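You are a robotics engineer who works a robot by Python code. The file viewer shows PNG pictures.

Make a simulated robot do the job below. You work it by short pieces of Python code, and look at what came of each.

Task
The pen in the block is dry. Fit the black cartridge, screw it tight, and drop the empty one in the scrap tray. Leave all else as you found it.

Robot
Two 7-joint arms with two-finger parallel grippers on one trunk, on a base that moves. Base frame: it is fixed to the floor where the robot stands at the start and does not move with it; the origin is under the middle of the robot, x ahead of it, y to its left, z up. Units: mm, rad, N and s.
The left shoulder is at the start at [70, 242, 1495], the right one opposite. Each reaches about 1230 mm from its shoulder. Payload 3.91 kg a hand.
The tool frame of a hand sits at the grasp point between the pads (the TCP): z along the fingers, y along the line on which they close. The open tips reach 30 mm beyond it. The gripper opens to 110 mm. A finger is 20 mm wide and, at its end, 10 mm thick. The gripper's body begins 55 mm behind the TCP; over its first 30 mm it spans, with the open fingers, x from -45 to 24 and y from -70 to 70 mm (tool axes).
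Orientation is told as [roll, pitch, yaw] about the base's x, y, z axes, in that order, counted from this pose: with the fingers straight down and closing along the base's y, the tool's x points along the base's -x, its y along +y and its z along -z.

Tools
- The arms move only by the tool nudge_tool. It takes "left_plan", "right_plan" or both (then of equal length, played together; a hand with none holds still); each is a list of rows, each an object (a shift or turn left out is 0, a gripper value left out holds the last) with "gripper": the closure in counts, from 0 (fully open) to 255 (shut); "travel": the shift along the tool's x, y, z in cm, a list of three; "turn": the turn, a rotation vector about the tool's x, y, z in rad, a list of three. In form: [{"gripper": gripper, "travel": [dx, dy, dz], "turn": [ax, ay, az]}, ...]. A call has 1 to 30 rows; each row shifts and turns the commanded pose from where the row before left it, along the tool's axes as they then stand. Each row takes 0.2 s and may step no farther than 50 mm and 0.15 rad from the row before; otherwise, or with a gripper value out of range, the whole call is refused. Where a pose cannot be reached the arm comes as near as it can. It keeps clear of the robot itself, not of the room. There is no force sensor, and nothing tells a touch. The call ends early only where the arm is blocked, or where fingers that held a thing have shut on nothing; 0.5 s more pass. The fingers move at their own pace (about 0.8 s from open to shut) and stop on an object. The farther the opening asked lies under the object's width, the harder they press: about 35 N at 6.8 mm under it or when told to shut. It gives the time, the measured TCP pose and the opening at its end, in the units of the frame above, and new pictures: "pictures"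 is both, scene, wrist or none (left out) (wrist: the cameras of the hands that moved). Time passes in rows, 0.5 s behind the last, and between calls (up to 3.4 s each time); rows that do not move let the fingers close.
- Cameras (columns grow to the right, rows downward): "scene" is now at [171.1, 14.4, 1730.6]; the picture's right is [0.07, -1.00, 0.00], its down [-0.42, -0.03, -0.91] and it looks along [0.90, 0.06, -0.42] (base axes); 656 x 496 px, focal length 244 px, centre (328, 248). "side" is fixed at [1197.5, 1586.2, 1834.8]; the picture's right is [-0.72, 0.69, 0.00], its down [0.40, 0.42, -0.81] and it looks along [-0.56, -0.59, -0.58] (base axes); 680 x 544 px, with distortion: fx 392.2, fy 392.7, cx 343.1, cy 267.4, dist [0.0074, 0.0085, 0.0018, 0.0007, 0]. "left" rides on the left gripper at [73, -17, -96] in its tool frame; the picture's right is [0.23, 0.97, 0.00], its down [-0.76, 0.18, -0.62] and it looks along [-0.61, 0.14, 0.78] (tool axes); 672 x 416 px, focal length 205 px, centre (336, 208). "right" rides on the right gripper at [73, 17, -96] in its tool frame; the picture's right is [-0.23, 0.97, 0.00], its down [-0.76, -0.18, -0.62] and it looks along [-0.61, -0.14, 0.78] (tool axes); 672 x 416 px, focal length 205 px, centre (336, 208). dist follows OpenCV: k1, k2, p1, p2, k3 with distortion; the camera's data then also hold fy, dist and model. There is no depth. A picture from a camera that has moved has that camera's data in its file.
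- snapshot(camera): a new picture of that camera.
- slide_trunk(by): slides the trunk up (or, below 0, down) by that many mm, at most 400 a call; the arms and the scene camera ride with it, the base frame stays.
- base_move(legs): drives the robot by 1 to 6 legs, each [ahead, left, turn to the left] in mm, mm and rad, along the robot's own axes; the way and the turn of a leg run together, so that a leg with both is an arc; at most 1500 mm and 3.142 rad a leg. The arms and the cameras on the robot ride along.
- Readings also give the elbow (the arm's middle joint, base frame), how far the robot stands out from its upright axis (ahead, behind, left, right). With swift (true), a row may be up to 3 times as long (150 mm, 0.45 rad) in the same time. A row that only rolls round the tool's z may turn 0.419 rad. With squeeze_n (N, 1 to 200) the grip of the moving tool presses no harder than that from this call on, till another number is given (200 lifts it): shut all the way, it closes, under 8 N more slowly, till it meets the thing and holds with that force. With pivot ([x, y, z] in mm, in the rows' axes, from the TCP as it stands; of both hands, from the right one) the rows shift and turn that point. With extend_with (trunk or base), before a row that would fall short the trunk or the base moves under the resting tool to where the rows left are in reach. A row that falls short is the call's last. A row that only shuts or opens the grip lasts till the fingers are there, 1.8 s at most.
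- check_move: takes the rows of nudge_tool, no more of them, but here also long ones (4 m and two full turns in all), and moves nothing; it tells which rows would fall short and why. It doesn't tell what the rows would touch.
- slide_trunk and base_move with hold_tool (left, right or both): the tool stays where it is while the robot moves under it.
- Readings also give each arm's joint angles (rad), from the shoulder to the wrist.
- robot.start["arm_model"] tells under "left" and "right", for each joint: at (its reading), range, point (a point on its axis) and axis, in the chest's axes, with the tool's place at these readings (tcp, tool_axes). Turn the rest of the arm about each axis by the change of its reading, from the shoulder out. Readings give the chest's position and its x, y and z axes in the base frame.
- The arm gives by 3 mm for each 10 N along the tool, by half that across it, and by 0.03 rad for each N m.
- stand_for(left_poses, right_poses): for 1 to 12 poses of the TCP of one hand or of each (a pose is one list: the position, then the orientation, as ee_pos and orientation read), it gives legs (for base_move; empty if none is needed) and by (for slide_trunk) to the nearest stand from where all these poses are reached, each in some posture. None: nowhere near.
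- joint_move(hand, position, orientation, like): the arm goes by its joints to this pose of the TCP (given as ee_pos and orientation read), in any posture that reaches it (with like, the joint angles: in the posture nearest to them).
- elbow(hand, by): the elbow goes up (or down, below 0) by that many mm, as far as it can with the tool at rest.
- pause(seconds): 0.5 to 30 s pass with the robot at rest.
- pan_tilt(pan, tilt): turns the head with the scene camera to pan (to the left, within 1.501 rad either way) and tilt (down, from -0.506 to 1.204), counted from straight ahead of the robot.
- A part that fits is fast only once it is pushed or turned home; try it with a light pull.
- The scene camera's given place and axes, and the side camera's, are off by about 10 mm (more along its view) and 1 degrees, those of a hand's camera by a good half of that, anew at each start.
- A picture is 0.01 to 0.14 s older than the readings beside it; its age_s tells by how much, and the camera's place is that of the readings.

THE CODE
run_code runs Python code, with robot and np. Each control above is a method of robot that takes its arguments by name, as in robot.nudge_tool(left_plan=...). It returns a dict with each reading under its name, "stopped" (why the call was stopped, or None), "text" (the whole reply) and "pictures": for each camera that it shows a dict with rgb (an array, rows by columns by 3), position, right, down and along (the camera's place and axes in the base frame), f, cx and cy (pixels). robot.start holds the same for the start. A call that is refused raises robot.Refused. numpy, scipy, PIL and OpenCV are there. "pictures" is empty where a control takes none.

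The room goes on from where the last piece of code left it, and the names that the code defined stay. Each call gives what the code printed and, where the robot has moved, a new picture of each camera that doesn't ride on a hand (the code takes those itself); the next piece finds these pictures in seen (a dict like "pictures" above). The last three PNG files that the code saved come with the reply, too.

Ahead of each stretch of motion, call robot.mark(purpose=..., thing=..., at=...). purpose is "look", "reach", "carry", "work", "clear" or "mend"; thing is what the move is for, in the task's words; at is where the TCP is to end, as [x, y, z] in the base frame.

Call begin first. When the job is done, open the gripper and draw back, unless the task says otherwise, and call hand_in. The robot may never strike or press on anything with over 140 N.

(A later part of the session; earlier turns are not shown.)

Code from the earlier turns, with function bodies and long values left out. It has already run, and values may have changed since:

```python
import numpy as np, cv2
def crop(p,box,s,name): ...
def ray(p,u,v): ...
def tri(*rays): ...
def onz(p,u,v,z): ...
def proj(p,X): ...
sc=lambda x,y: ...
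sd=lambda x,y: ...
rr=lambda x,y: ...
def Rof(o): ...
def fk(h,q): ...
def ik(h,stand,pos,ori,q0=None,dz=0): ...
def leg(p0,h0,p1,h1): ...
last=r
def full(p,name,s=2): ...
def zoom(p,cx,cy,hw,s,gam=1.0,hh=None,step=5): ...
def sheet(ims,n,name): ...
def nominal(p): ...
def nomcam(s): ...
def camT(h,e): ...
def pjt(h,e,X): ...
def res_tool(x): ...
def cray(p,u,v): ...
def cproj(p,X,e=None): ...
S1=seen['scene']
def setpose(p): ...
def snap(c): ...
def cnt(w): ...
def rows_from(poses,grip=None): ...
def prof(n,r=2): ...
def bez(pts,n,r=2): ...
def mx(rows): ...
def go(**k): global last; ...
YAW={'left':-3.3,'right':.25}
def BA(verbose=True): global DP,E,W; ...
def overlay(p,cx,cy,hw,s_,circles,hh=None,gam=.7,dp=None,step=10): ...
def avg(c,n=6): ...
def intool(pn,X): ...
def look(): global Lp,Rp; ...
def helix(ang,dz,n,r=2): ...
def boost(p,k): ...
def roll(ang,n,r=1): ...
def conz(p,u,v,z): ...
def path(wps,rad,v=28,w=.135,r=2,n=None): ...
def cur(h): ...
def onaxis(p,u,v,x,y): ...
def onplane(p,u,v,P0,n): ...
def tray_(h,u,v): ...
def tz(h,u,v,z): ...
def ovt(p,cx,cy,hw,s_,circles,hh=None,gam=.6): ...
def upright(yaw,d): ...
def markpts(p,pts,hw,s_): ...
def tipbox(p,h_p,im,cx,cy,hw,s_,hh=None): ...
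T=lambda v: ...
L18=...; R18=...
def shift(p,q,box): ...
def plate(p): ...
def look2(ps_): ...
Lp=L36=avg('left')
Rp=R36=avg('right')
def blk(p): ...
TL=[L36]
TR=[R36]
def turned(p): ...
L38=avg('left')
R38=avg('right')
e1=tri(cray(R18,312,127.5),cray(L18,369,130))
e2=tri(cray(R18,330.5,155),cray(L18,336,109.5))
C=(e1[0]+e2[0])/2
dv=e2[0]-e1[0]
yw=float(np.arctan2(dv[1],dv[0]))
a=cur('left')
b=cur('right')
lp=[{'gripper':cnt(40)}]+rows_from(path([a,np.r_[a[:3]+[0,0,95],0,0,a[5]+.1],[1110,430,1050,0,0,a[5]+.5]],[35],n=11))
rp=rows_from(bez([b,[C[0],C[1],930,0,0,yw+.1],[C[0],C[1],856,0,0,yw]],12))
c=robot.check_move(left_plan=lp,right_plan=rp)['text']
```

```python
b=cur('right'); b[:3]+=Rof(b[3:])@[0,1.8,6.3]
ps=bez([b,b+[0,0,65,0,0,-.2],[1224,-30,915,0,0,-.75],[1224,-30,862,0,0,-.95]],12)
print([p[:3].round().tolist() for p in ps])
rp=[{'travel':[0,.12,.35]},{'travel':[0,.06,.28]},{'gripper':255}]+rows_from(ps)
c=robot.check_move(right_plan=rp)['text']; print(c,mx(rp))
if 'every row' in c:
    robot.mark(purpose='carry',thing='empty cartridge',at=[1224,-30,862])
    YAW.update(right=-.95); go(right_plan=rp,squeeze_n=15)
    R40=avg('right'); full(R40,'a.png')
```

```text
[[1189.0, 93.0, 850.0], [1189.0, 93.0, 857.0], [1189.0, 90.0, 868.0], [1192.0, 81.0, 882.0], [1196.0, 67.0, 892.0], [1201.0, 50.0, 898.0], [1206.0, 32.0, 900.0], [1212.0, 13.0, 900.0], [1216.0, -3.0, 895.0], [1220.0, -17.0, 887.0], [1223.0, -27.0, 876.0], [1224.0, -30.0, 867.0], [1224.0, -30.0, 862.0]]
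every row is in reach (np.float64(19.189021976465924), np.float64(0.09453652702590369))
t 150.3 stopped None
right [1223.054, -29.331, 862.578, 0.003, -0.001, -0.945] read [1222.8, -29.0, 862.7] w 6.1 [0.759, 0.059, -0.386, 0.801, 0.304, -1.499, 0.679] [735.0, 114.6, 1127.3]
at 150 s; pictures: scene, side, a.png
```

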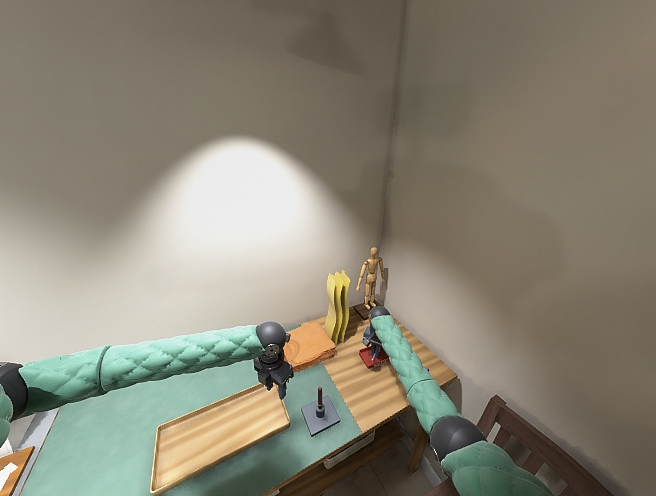

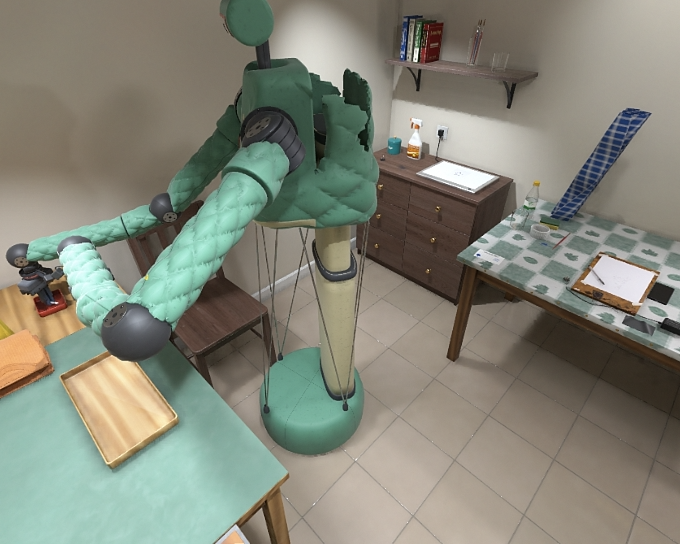

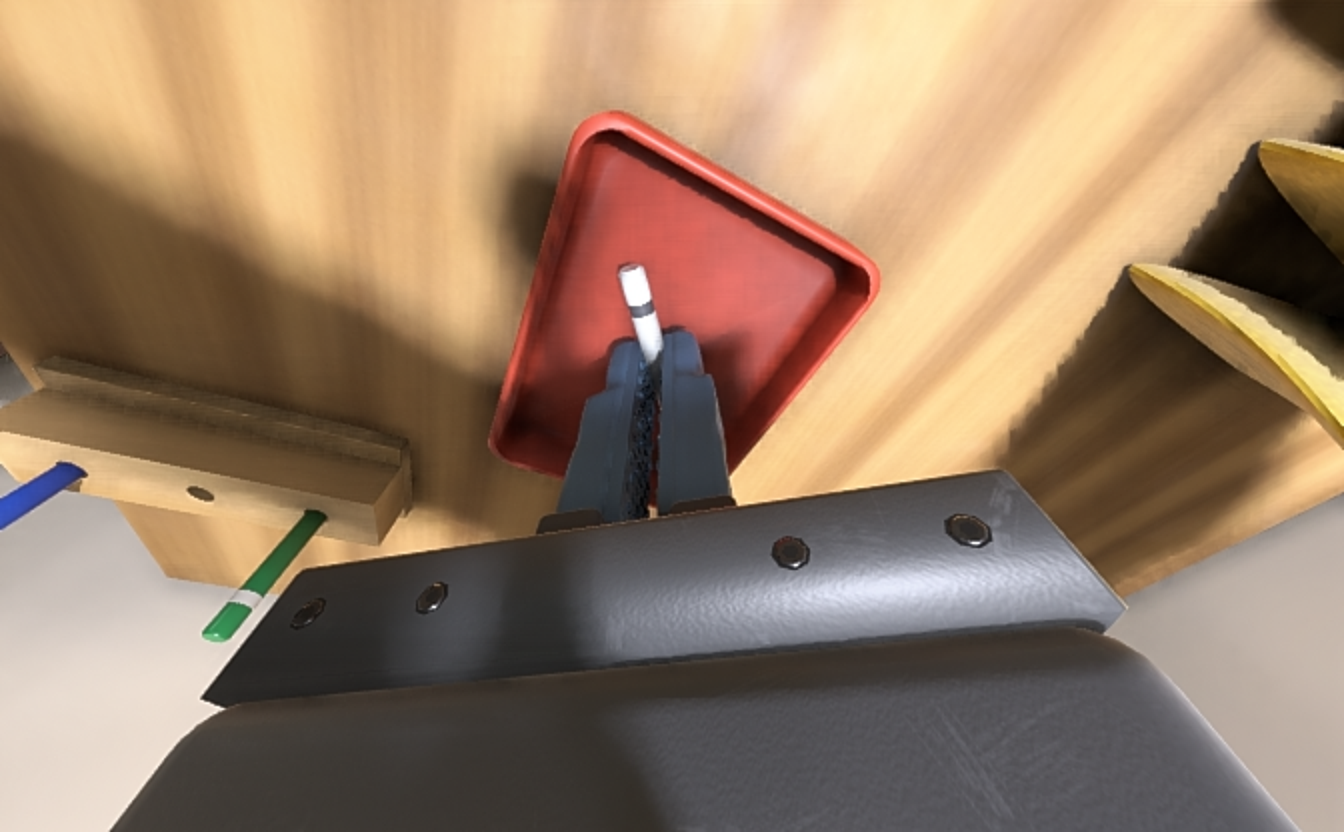

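```python
b=cur('right')
rp=[{'gripper':cnt(26)}]+rows_from(bez([b,b+[0,0,125,0,0,0],[1130,10,1000,0,0,-.7]],10))
rp[5]['gripper']=0; lp=[{'gripper':0,'travel':[0,0,0]}]+[{}]*(len(rp)-1)
c=robot.check_move(right_plan=rp)['text']; print(c,mx(rp))
if 'every row' in c:
    robot.mark(purpose='clear',thing='empty cartridge',at=[1130,10,1000])
    YAW.update(right=-.7); go(left_plan=lp,right_plan=rp)
    R41=avg('right');L41=avg('left'); full(R41,'a.png'); Sp=avg('scene')
    sheet([zoom(S1,345,375,100,4,.8,75,1000),zoom(Sp,345,375,100,4,.8,75,1000)],2,'b.png'); full(L41,'c.png')
```

```text
every row is in reach (np.float64(26.40109906364755), np.float64(0.04984850677396058))
t 153.3 stopped None
left [1109.364, 427.995, 1049.379, 0.004, -0.0, -4.137] read [1108.4, 427.0, 1049.2] w 110.2 [1.04, 0.864, -1.429, 2.018, 1.141, -1.475, -2.491] [1099.4, 930.2, 1307.9]
right [1130.929, 10.081, 1000.026, -0.003, -0.002, -0.704] read [1130.6, 10.4, 1000.0] w 110.1 [0.593, 0.192, -0.405, 1.414, 0.389, -1.885, 0.585] [644.1, 84.5, 1073.4]
at 153 s; pictures: scene, side, a.png, b.png, c.png
```

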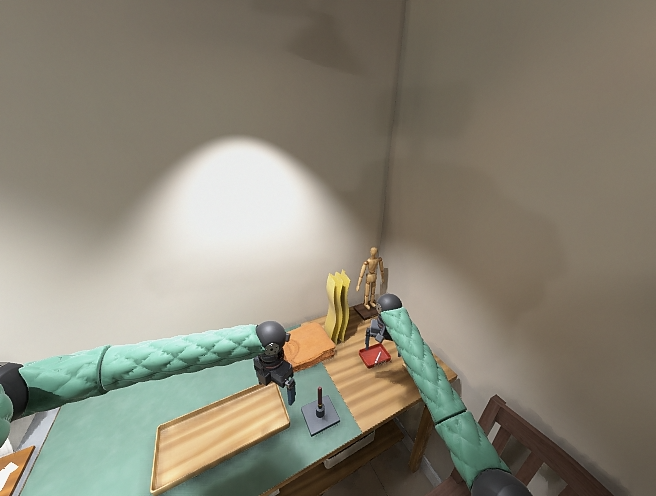

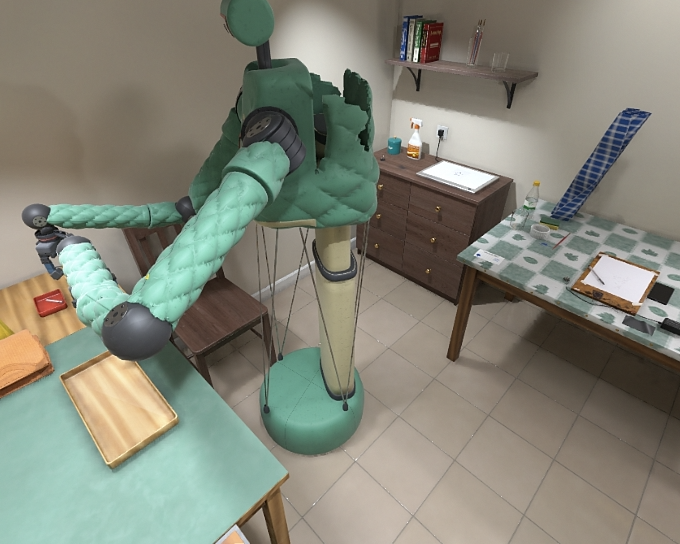

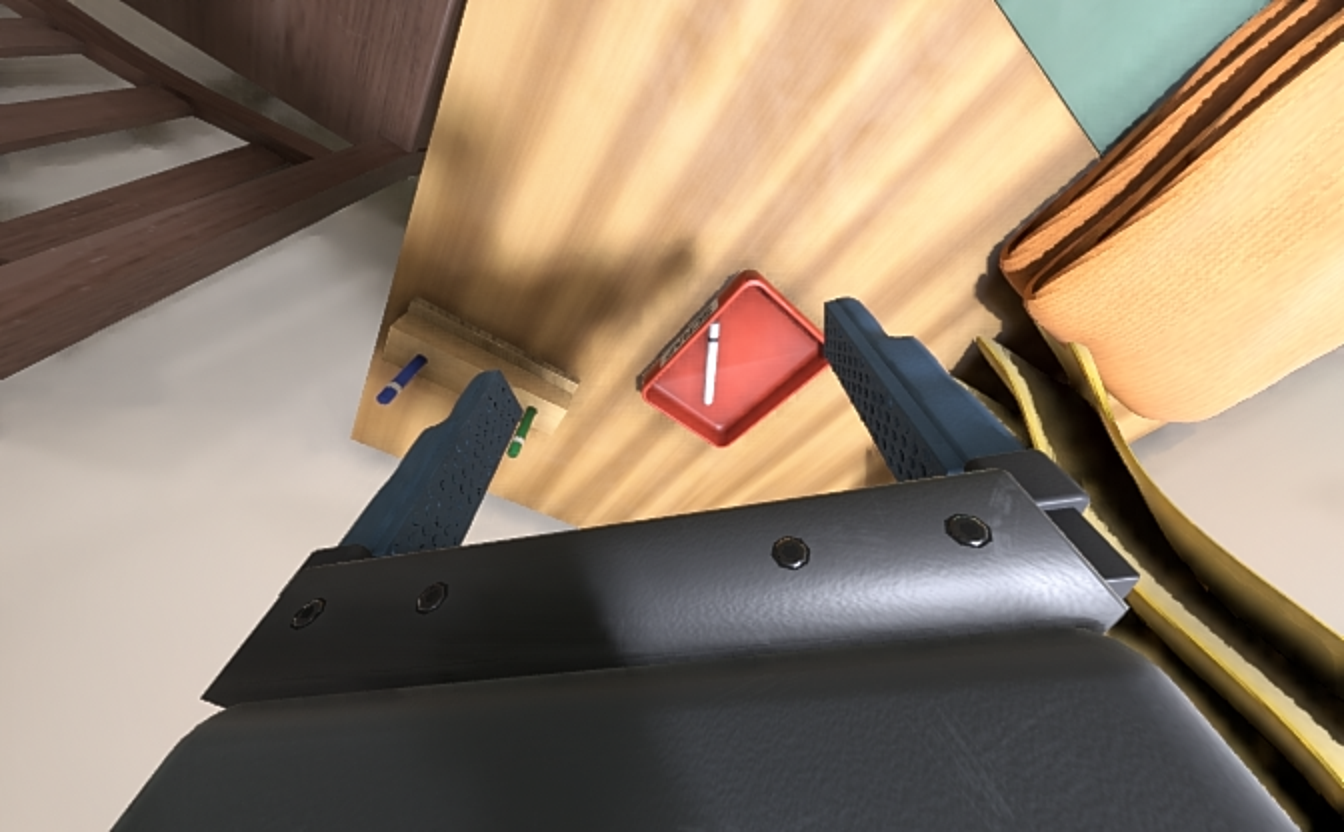

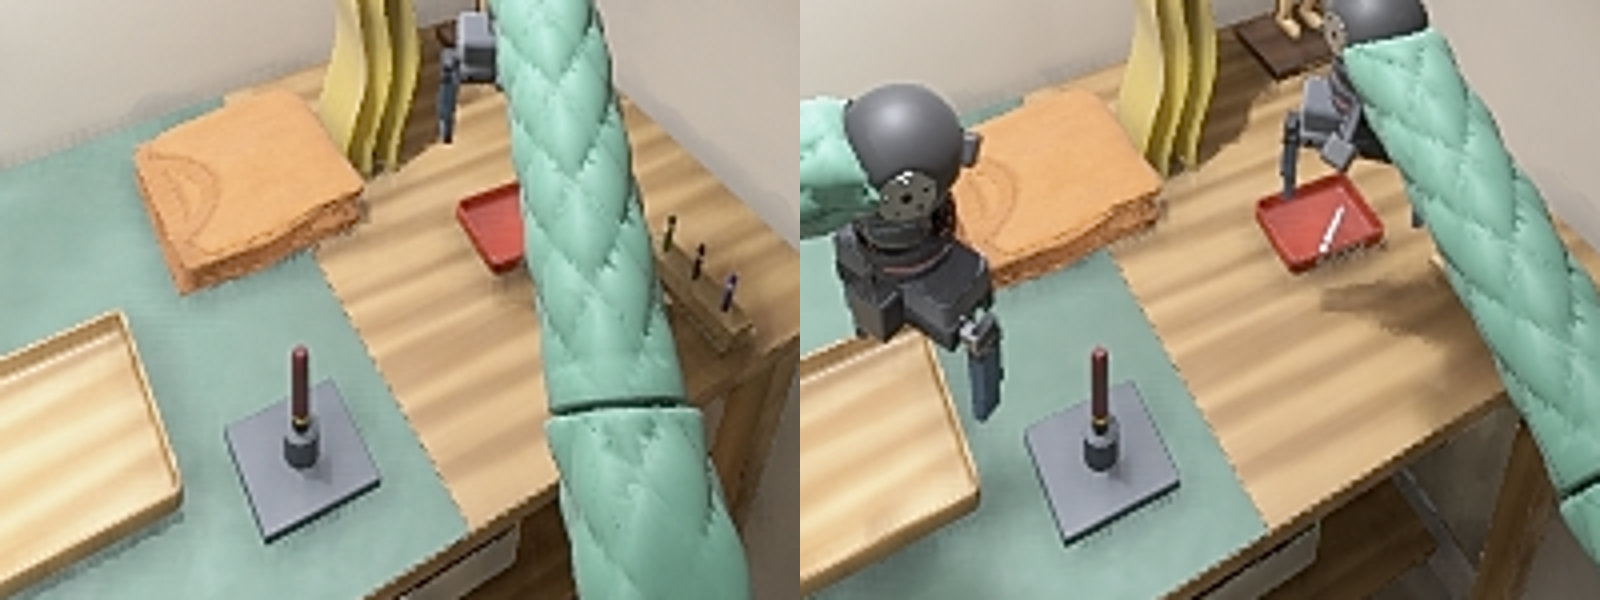

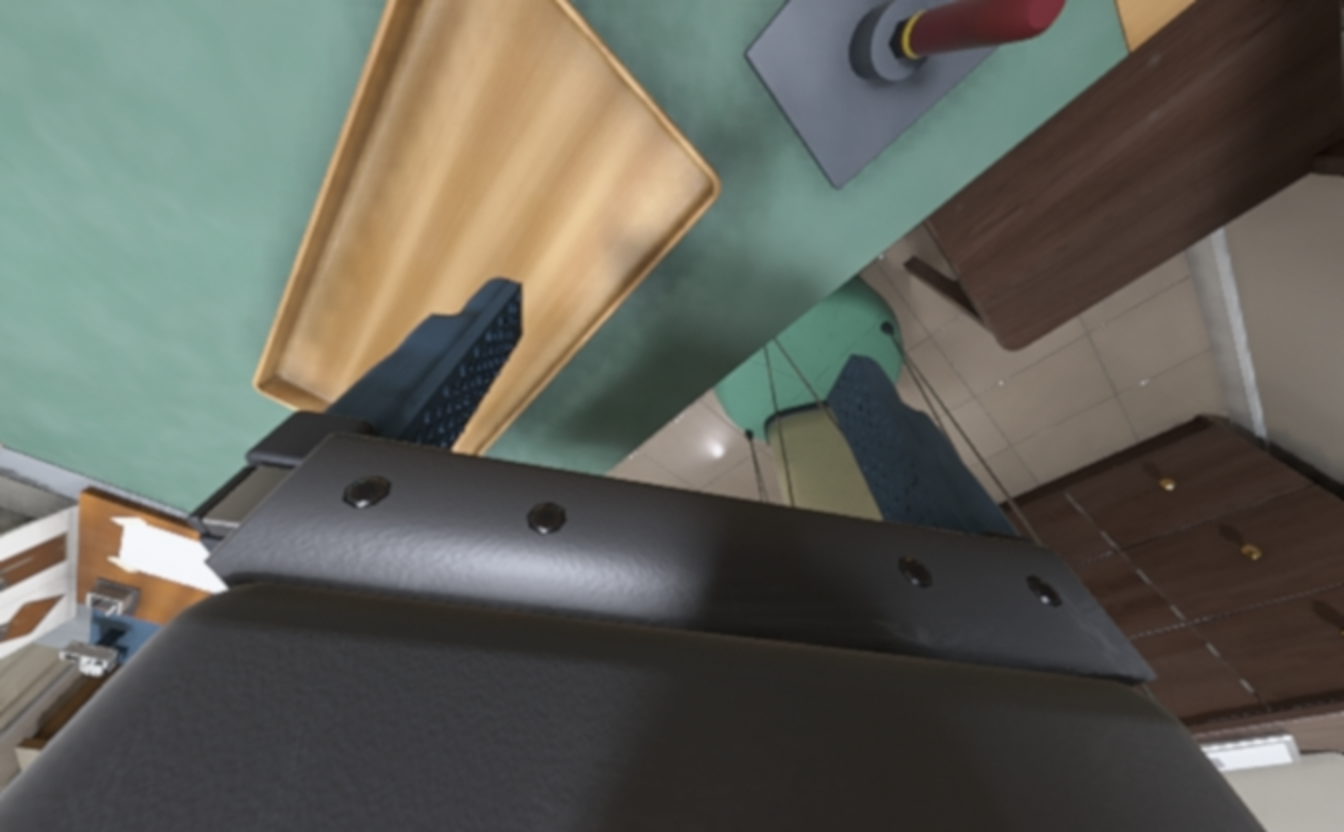

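Request:
hand_in()

```text
Handed in.
```

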